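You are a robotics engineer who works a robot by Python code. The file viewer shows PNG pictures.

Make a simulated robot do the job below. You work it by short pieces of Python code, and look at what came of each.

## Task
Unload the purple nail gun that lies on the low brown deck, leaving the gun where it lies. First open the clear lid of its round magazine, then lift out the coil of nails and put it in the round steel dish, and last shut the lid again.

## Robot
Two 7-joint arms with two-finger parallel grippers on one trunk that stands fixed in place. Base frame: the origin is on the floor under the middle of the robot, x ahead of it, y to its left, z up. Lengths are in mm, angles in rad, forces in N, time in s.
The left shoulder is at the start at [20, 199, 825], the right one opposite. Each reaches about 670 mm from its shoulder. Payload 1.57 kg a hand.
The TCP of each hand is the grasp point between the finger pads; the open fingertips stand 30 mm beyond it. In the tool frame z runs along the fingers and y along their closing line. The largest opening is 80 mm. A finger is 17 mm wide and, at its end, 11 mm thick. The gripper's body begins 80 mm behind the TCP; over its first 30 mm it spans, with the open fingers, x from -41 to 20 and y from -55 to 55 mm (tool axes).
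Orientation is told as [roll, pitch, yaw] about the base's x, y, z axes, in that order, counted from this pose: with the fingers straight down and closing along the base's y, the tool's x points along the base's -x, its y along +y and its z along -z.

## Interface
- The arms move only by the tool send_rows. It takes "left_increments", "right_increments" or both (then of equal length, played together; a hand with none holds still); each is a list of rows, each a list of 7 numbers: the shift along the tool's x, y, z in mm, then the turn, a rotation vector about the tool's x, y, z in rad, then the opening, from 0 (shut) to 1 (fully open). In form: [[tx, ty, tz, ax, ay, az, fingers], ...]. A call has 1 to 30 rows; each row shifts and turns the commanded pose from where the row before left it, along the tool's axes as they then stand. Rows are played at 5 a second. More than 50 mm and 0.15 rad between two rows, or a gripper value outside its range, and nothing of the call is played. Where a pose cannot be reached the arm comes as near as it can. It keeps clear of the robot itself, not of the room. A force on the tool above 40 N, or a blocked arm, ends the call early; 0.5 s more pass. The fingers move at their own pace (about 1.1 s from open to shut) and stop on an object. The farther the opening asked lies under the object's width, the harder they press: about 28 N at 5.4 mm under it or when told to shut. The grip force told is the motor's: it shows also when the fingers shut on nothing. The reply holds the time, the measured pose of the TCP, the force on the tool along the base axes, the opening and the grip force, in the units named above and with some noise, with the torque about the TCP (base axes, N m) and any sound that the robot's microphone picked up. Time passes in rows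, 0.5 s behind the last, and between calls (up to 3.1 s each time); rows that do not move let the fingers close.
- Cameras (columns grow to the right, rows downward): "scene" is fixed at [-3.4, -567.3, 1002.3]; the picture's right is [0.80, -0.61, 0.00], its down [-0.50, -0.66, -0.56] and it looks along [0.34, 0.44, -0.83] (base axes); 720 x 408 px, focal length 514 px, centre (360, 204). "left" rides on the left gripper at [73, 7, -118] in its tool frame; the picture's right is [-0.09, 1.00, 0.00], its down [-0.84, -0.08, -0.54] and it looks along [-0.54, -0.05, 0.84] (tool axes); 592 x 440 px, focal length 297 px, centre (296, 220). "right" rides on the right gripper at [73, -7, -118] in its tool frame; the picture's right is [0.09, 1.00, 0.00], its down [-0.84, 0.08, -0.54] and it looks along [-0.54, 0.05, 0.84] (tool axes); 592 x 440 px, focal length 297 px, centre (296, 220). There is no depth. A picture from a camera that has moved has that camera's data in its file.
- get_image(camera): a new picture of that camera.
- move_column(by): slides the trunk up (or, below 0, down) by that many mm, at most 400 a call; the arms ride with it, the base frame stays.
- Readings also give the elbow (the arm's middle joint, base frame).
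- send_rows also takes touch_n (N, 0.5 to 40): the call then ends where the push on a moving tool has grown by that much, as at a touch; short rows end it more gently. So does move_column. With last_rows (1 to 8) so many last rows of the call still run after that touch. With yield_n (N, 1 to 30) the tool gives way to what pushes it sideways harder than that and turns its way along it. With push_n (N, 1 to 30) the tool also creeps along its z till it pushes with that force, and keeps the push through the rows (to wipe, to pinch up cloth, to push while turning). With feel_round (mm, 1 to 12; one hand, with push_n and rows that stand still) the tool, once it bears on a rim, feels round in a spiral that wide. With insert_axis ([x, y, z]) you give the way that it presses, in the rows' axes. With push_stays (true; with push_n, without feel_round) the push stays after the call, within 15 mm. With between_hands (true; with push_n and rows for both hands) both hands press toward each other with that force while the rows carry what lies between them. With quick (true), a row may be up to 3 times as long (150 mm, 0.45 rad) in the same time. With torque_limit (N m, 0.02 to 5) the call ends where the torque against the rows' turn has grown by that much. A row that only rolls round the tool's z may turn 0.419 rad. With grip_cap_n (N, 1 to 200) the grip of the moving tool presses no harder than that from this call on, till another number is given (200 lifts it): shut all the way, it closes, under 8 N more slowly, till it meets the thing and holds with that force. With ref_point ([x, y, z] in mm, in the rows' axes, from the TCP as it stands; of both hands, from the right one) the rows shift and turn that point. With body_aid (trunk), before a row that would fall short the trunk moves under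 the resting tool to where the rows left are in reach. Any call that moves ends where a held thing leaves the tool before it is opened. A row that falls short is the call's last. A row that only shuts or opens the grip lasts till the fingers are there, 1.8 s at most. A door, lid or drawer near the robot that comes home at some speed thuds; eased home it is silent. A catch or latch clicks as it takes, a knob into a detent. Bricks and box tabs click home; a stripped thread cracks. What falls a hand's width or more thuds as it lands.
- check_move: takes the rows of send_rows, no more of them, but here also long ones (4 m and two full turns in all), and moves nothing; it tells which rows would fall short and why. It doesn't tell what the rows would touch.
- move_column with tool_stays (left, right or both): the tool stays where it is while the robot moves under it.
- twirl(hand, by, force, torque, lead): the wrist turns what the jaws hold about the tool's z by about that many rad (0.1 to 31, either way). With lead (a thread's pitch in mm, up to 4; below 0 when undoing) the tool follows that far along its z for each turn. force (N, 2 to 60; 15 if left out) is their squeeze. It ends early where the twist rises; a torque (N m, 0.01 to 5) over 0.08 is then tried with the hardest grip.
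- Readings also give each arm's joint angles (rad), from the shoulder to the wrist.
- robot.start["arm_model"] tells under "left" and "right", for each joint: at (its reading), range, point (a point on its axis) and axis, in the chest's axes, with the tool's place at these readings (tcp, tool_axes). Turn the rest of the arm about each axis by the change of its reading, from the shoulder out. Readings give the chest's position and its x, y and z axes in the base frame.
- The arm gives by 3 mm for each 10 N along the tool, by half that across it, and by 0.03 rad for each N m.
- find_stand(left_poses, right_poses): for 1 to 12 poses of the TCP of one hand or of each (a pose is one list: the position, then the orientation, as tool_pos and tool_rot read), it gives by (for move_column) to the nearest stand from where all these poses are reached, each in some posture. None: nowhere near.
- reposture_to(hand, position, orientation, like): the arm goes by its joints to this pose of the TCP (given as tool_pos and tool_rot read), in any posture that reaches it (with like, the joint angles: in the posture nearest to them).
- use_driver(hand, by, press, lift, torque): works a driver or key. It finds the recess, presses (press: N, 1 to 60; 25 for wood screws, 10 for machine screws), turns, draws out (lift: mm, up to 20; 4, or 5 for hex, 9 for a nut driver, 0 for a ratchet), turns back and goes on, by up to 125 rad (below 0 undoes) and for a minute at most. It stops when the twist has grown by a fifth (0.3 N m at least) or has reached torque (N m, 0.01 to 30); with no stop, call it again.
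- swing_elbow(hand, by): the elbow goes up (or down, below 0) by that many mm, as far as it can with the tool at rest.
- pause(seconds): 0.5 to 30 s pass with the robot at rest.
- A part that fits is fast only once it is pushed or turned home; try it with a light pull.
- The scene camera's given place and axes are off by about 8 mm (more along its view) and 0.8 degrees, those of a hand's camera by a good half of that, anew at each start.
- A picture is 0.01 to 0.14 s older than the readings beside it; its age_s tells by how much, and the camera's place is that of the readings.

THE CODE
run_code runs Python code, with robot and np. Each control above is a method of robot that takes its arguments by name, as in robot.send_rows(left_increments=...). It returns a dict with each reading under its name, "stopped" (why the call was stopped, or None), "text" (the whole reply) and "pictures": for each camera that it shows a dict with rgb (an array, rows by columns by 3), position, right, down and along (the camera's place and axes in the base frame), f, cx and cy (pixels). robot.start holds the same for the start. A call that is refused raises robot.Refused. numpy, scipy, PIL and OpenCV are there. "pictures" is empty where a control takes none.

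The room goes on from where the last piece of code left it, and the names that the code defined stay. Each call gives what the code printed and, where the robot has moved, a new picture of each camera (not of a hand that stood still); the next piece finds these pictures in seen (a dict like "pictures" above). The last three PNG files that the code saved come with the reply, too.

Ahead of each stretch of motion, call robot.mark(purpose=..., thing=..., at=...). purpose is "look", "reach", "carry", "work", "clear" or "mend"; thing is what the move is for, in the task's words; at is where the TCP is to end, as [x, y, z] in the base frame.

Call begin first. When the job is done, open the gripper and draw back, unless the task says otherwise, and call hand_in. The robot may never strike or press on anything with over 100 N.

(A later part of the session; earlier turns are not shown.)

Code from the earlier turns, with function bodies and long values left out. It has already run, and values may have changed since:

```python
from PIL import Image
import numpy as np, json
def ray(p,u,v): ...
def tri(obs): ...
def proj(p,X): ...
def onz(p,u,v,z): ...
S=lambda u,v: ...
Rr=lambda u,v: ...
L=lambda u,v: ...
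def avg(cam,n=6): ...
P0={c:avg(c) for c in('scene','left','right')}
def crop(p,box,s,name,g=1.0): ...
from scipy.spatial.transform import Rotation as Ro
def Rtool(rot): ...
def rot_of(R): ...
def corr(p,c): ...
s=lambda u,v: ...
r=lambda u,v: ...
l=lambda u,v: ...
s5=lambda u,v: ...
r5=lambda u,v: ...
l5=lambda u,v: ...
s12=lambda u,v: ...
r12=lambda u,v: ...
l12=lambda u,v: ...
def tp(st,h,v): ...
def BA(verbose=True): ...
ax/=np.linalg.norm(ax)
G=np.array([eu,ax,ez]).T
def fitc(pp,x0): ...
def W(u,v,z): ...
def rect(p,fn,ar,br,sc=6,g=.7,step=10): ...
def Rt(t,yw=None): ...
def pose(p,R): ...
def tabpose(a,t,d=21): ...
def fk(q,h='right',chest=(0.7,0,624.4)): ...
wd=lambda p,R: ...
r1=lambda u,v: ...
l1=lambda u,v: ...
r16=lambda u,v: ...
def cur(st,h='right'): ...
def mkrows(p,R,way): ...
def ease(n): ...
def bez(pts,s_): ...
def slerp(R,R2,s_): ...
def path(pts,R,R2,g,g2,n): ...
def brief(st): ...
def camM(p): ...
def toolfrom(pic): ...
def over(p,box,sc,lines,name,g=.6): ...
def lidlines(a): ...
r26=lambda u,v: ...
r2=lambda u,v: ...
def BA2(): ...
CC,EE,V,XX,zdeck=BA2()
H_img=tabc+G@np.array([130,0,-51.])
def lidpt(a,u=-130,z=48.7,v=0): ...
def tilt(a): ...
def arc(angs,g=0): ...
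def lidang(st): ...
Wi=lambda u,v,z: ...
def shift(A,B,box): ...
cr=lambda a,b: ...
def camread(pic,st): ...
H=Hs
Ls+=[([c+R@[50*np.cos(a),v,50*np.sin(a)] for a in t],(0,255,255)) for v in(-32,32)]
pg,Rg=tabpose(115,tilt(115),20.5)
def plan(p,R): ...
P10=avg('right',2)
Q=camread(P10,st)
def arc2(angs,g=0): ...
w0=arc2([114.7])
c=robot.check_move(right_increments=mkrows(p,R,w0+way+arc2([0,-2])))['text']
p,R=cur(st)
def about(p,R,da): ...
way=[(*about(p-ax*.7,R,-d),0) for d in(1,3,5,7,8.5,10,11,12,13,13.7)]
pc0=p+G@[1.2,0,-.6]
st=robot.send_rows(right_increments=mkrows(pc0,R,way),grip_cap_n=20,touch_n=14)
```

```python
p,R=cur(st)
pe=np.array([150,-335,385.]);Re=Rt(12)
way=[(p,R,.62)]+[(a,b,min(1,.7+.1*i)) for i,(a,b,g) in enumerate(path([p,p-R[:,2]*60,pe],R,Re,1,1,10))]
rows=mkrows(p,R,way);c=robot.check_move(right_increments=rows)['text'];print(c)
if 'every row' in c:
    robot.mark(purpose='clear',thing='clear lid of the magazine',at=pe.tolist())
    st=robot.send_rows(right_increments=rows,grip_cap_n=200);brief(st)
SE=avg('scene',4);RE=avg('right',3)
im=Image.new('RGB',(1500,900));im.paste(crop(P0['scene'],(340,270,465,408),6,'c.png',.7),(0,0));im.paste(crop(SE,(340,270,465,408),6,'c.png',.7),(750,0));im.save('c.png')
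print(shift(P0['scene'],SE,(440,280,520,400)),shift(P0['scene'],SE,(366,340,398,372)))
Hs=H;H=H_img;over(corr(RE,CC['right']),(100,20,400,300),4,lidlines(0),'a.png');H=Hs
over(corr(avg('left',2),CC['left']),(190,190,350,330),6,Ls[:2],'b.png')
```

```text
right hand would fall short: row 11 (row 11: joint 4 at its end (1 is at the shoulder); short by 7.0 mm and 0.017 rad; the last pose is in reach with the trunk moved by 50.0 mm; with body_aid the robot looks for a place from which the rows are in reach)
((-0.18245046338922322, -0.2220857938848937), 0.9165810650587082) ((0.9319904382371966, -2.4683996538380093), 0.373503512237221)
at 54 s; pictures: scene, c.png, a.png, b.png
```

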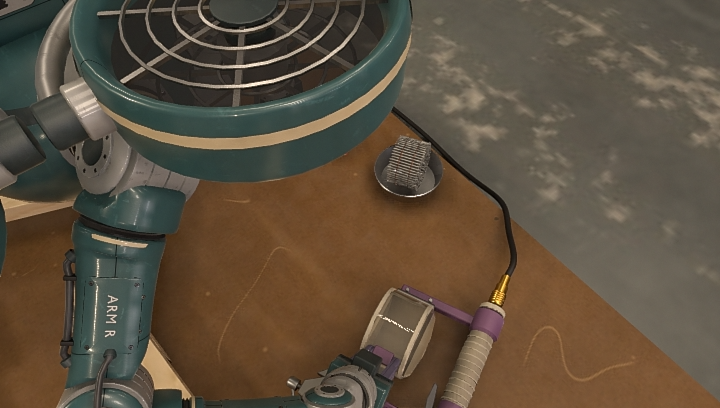

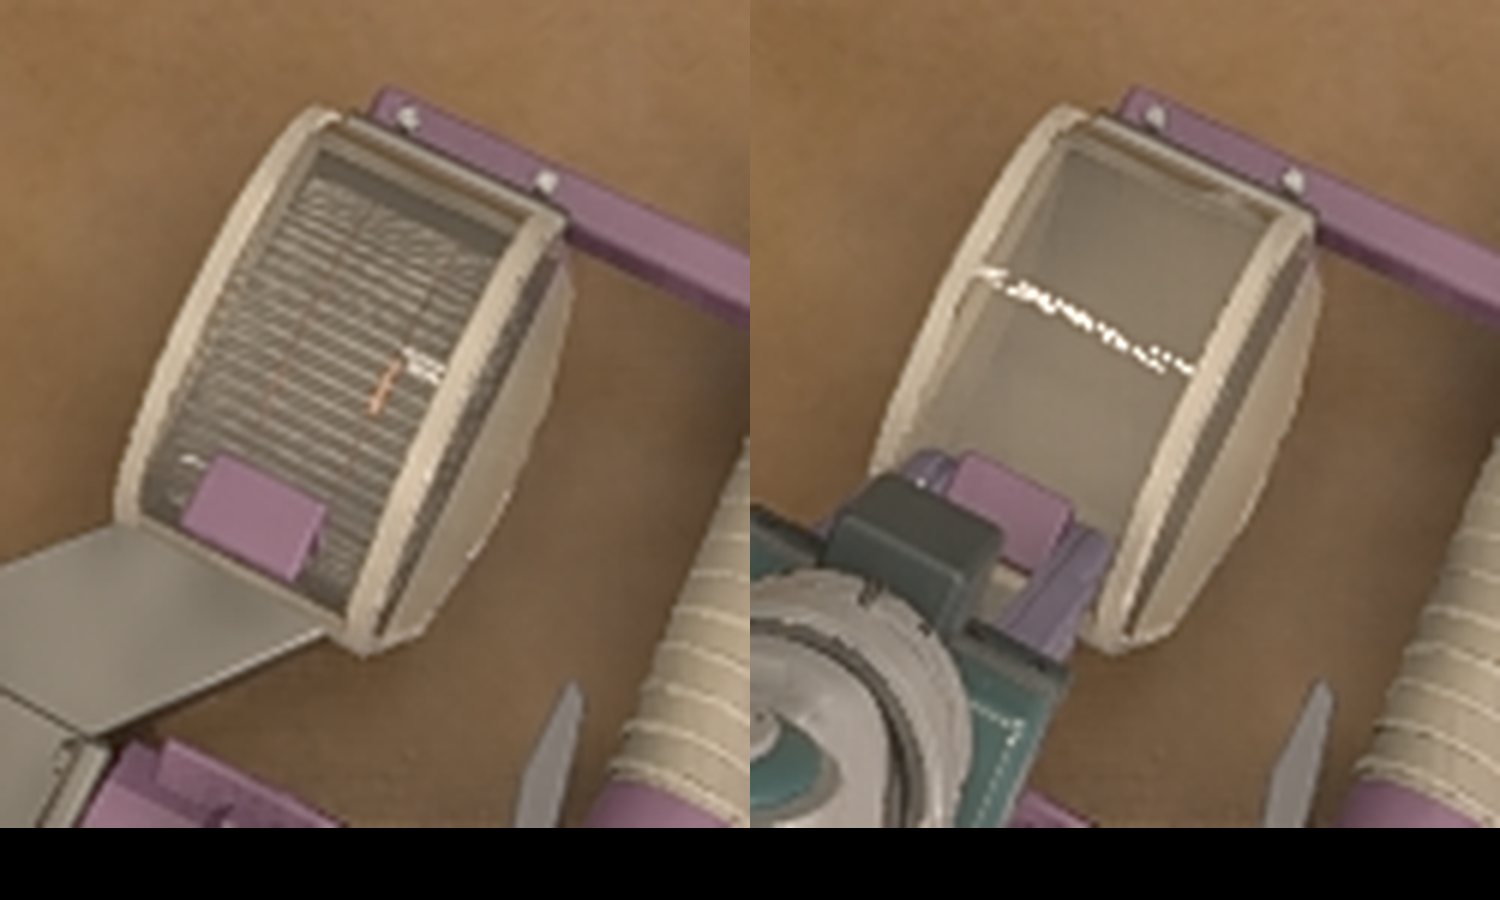

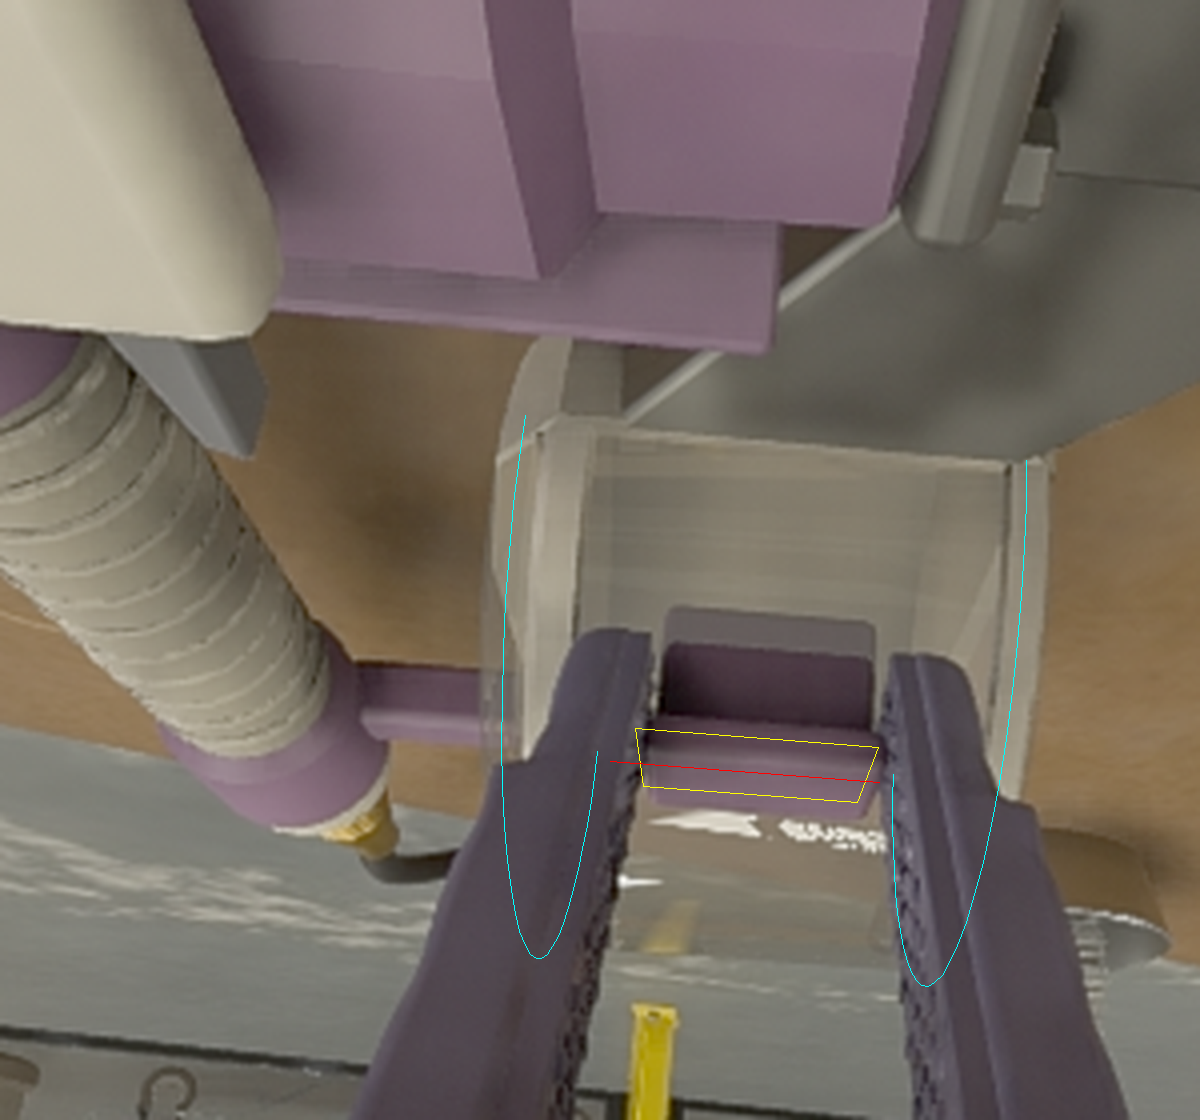

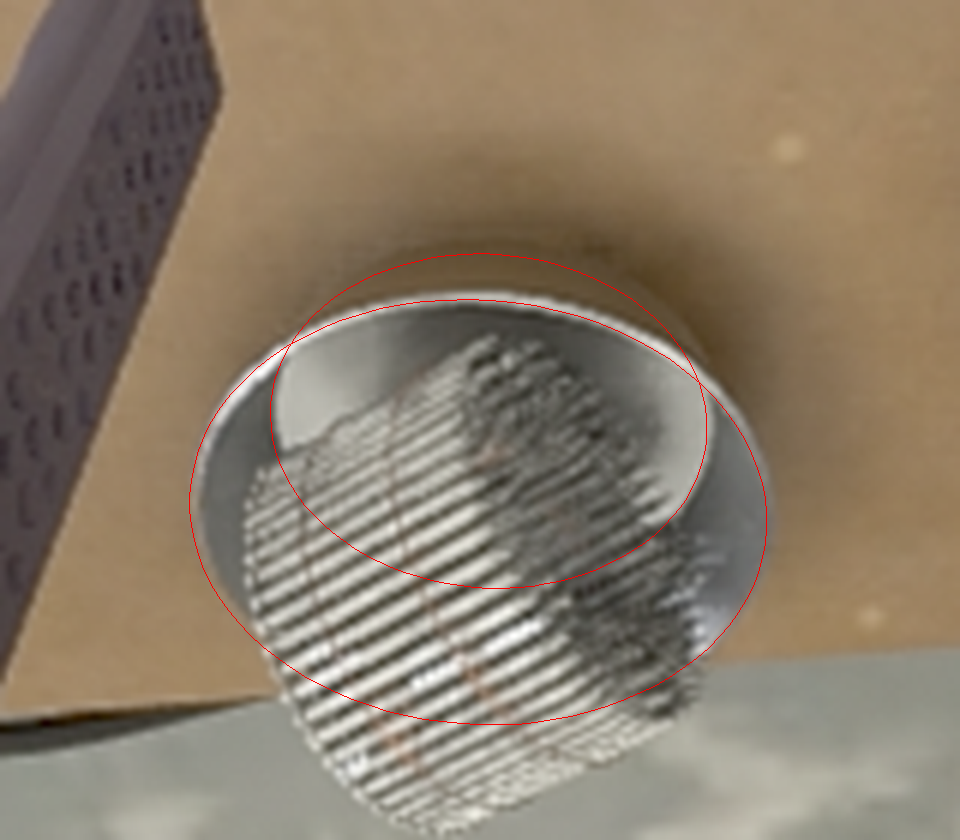

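```python
p,R=cur(st)
for pe,te in((np.array([155,-378,365.]),15),(np.array([175,-375,360.]),15)):
    way=[(p,R,.62)]+[(a,b,min(1,.7+.1*i)) for i,(a,b,g) in enumerate(path([p,p-R[:,2]*55,pe],R,Rt(te),1,1,9))]
    rows=mkrows(p,R,way);c=robot.check_move(right_increments=rows)['text'];print(c)
    if 'every row' in c:
        robot.mark(purpose='clear',thing='clear lid of the magazine',at=pe.tolist())
        st=robot.send_rows(right_increments=rows);brief(st);break
SE=avg('scene',4);RE=avg('right',3)
im=Image.new('RGB',(1500,830));im.paste(crop(P0['scene'],(340,270,465,408),6,'c.png',.7),(0,0));im.paste(crop(SE,(340,270,465,408),6,'c.png',.7),(750,0));im.save('c.png')
print(shift(P0['scene'],SE,(440,280,520,400)))
Hs=H;H=H_img;over(corr(RE,CC['right']),(170,20,420,260),4,lidlines(0),'a.png');H=Hs
```

```text
every row is in reach
{'stopped': None, 'time_s': 56.9, 'right_tool_pos': [159.7, -377.6, 365.0], 'right_tool_rot': [-0.01, -0.248, 0.426], 'right_contact_force': [-0.3, -0.3, 0.2], 'right_ft_torque': [-0.01, 0.03, -0.01], 'right_opening': 80.0, 'right_grip_force': 0.1, 'right_joint angles': [-0.824, 0.663, 0.998, 2.339, 1.216, -1.689, -0.456], 'right_elbow': [-98.9, -367.4, 503.6], "right joints allow a turn about the tool's z of": [3.491, -2.618], 'chest position': [-1.0, 0.6, 633.9]}
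((-0.18956125921727818, -0.251762899895418), 0.9154339456558227)
at 57 s; pictures: scene, right, c.png, a.png
```

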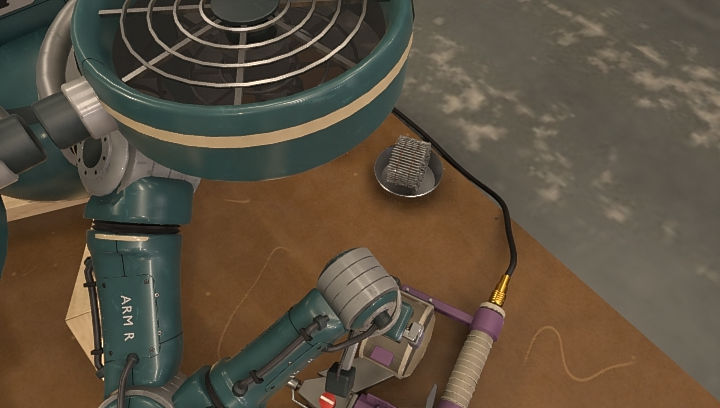

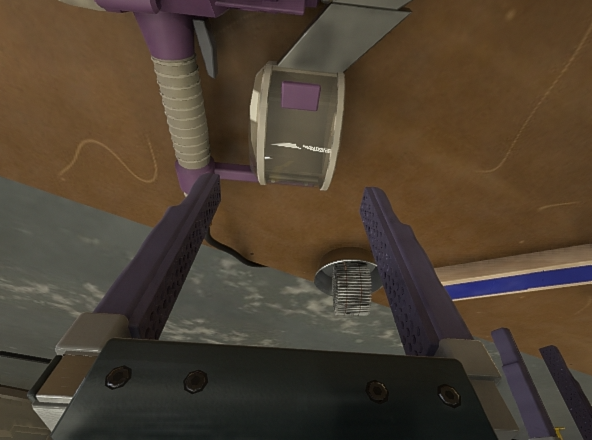

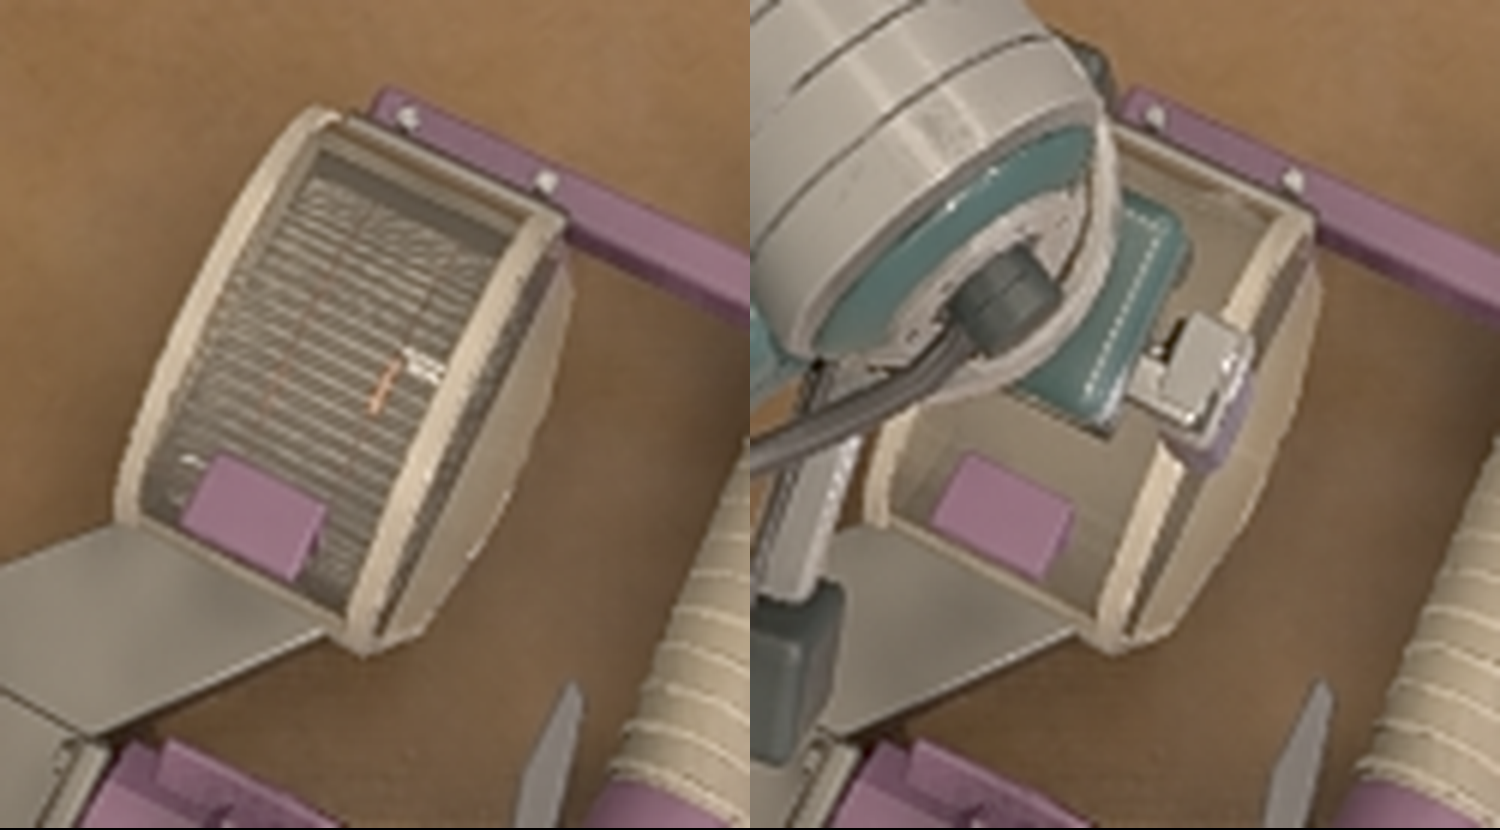

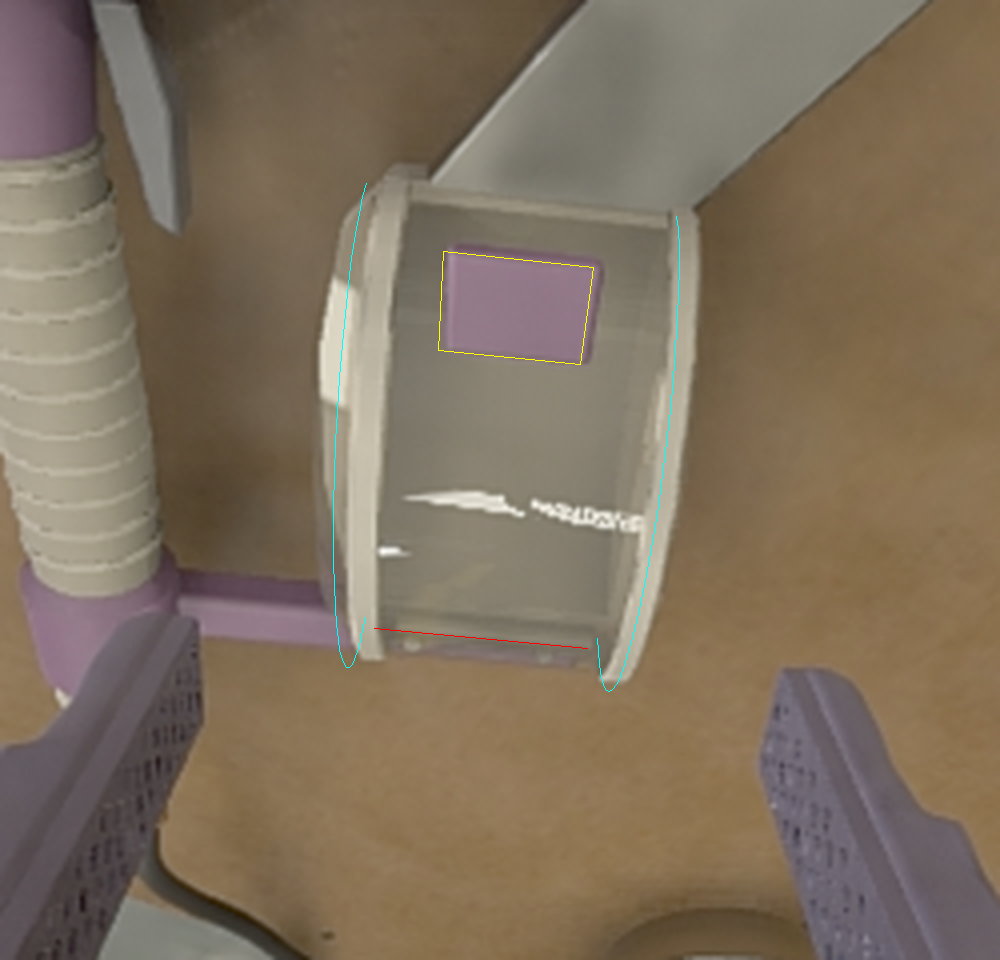

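Request:
hand_in()

```text
Handed in.
```

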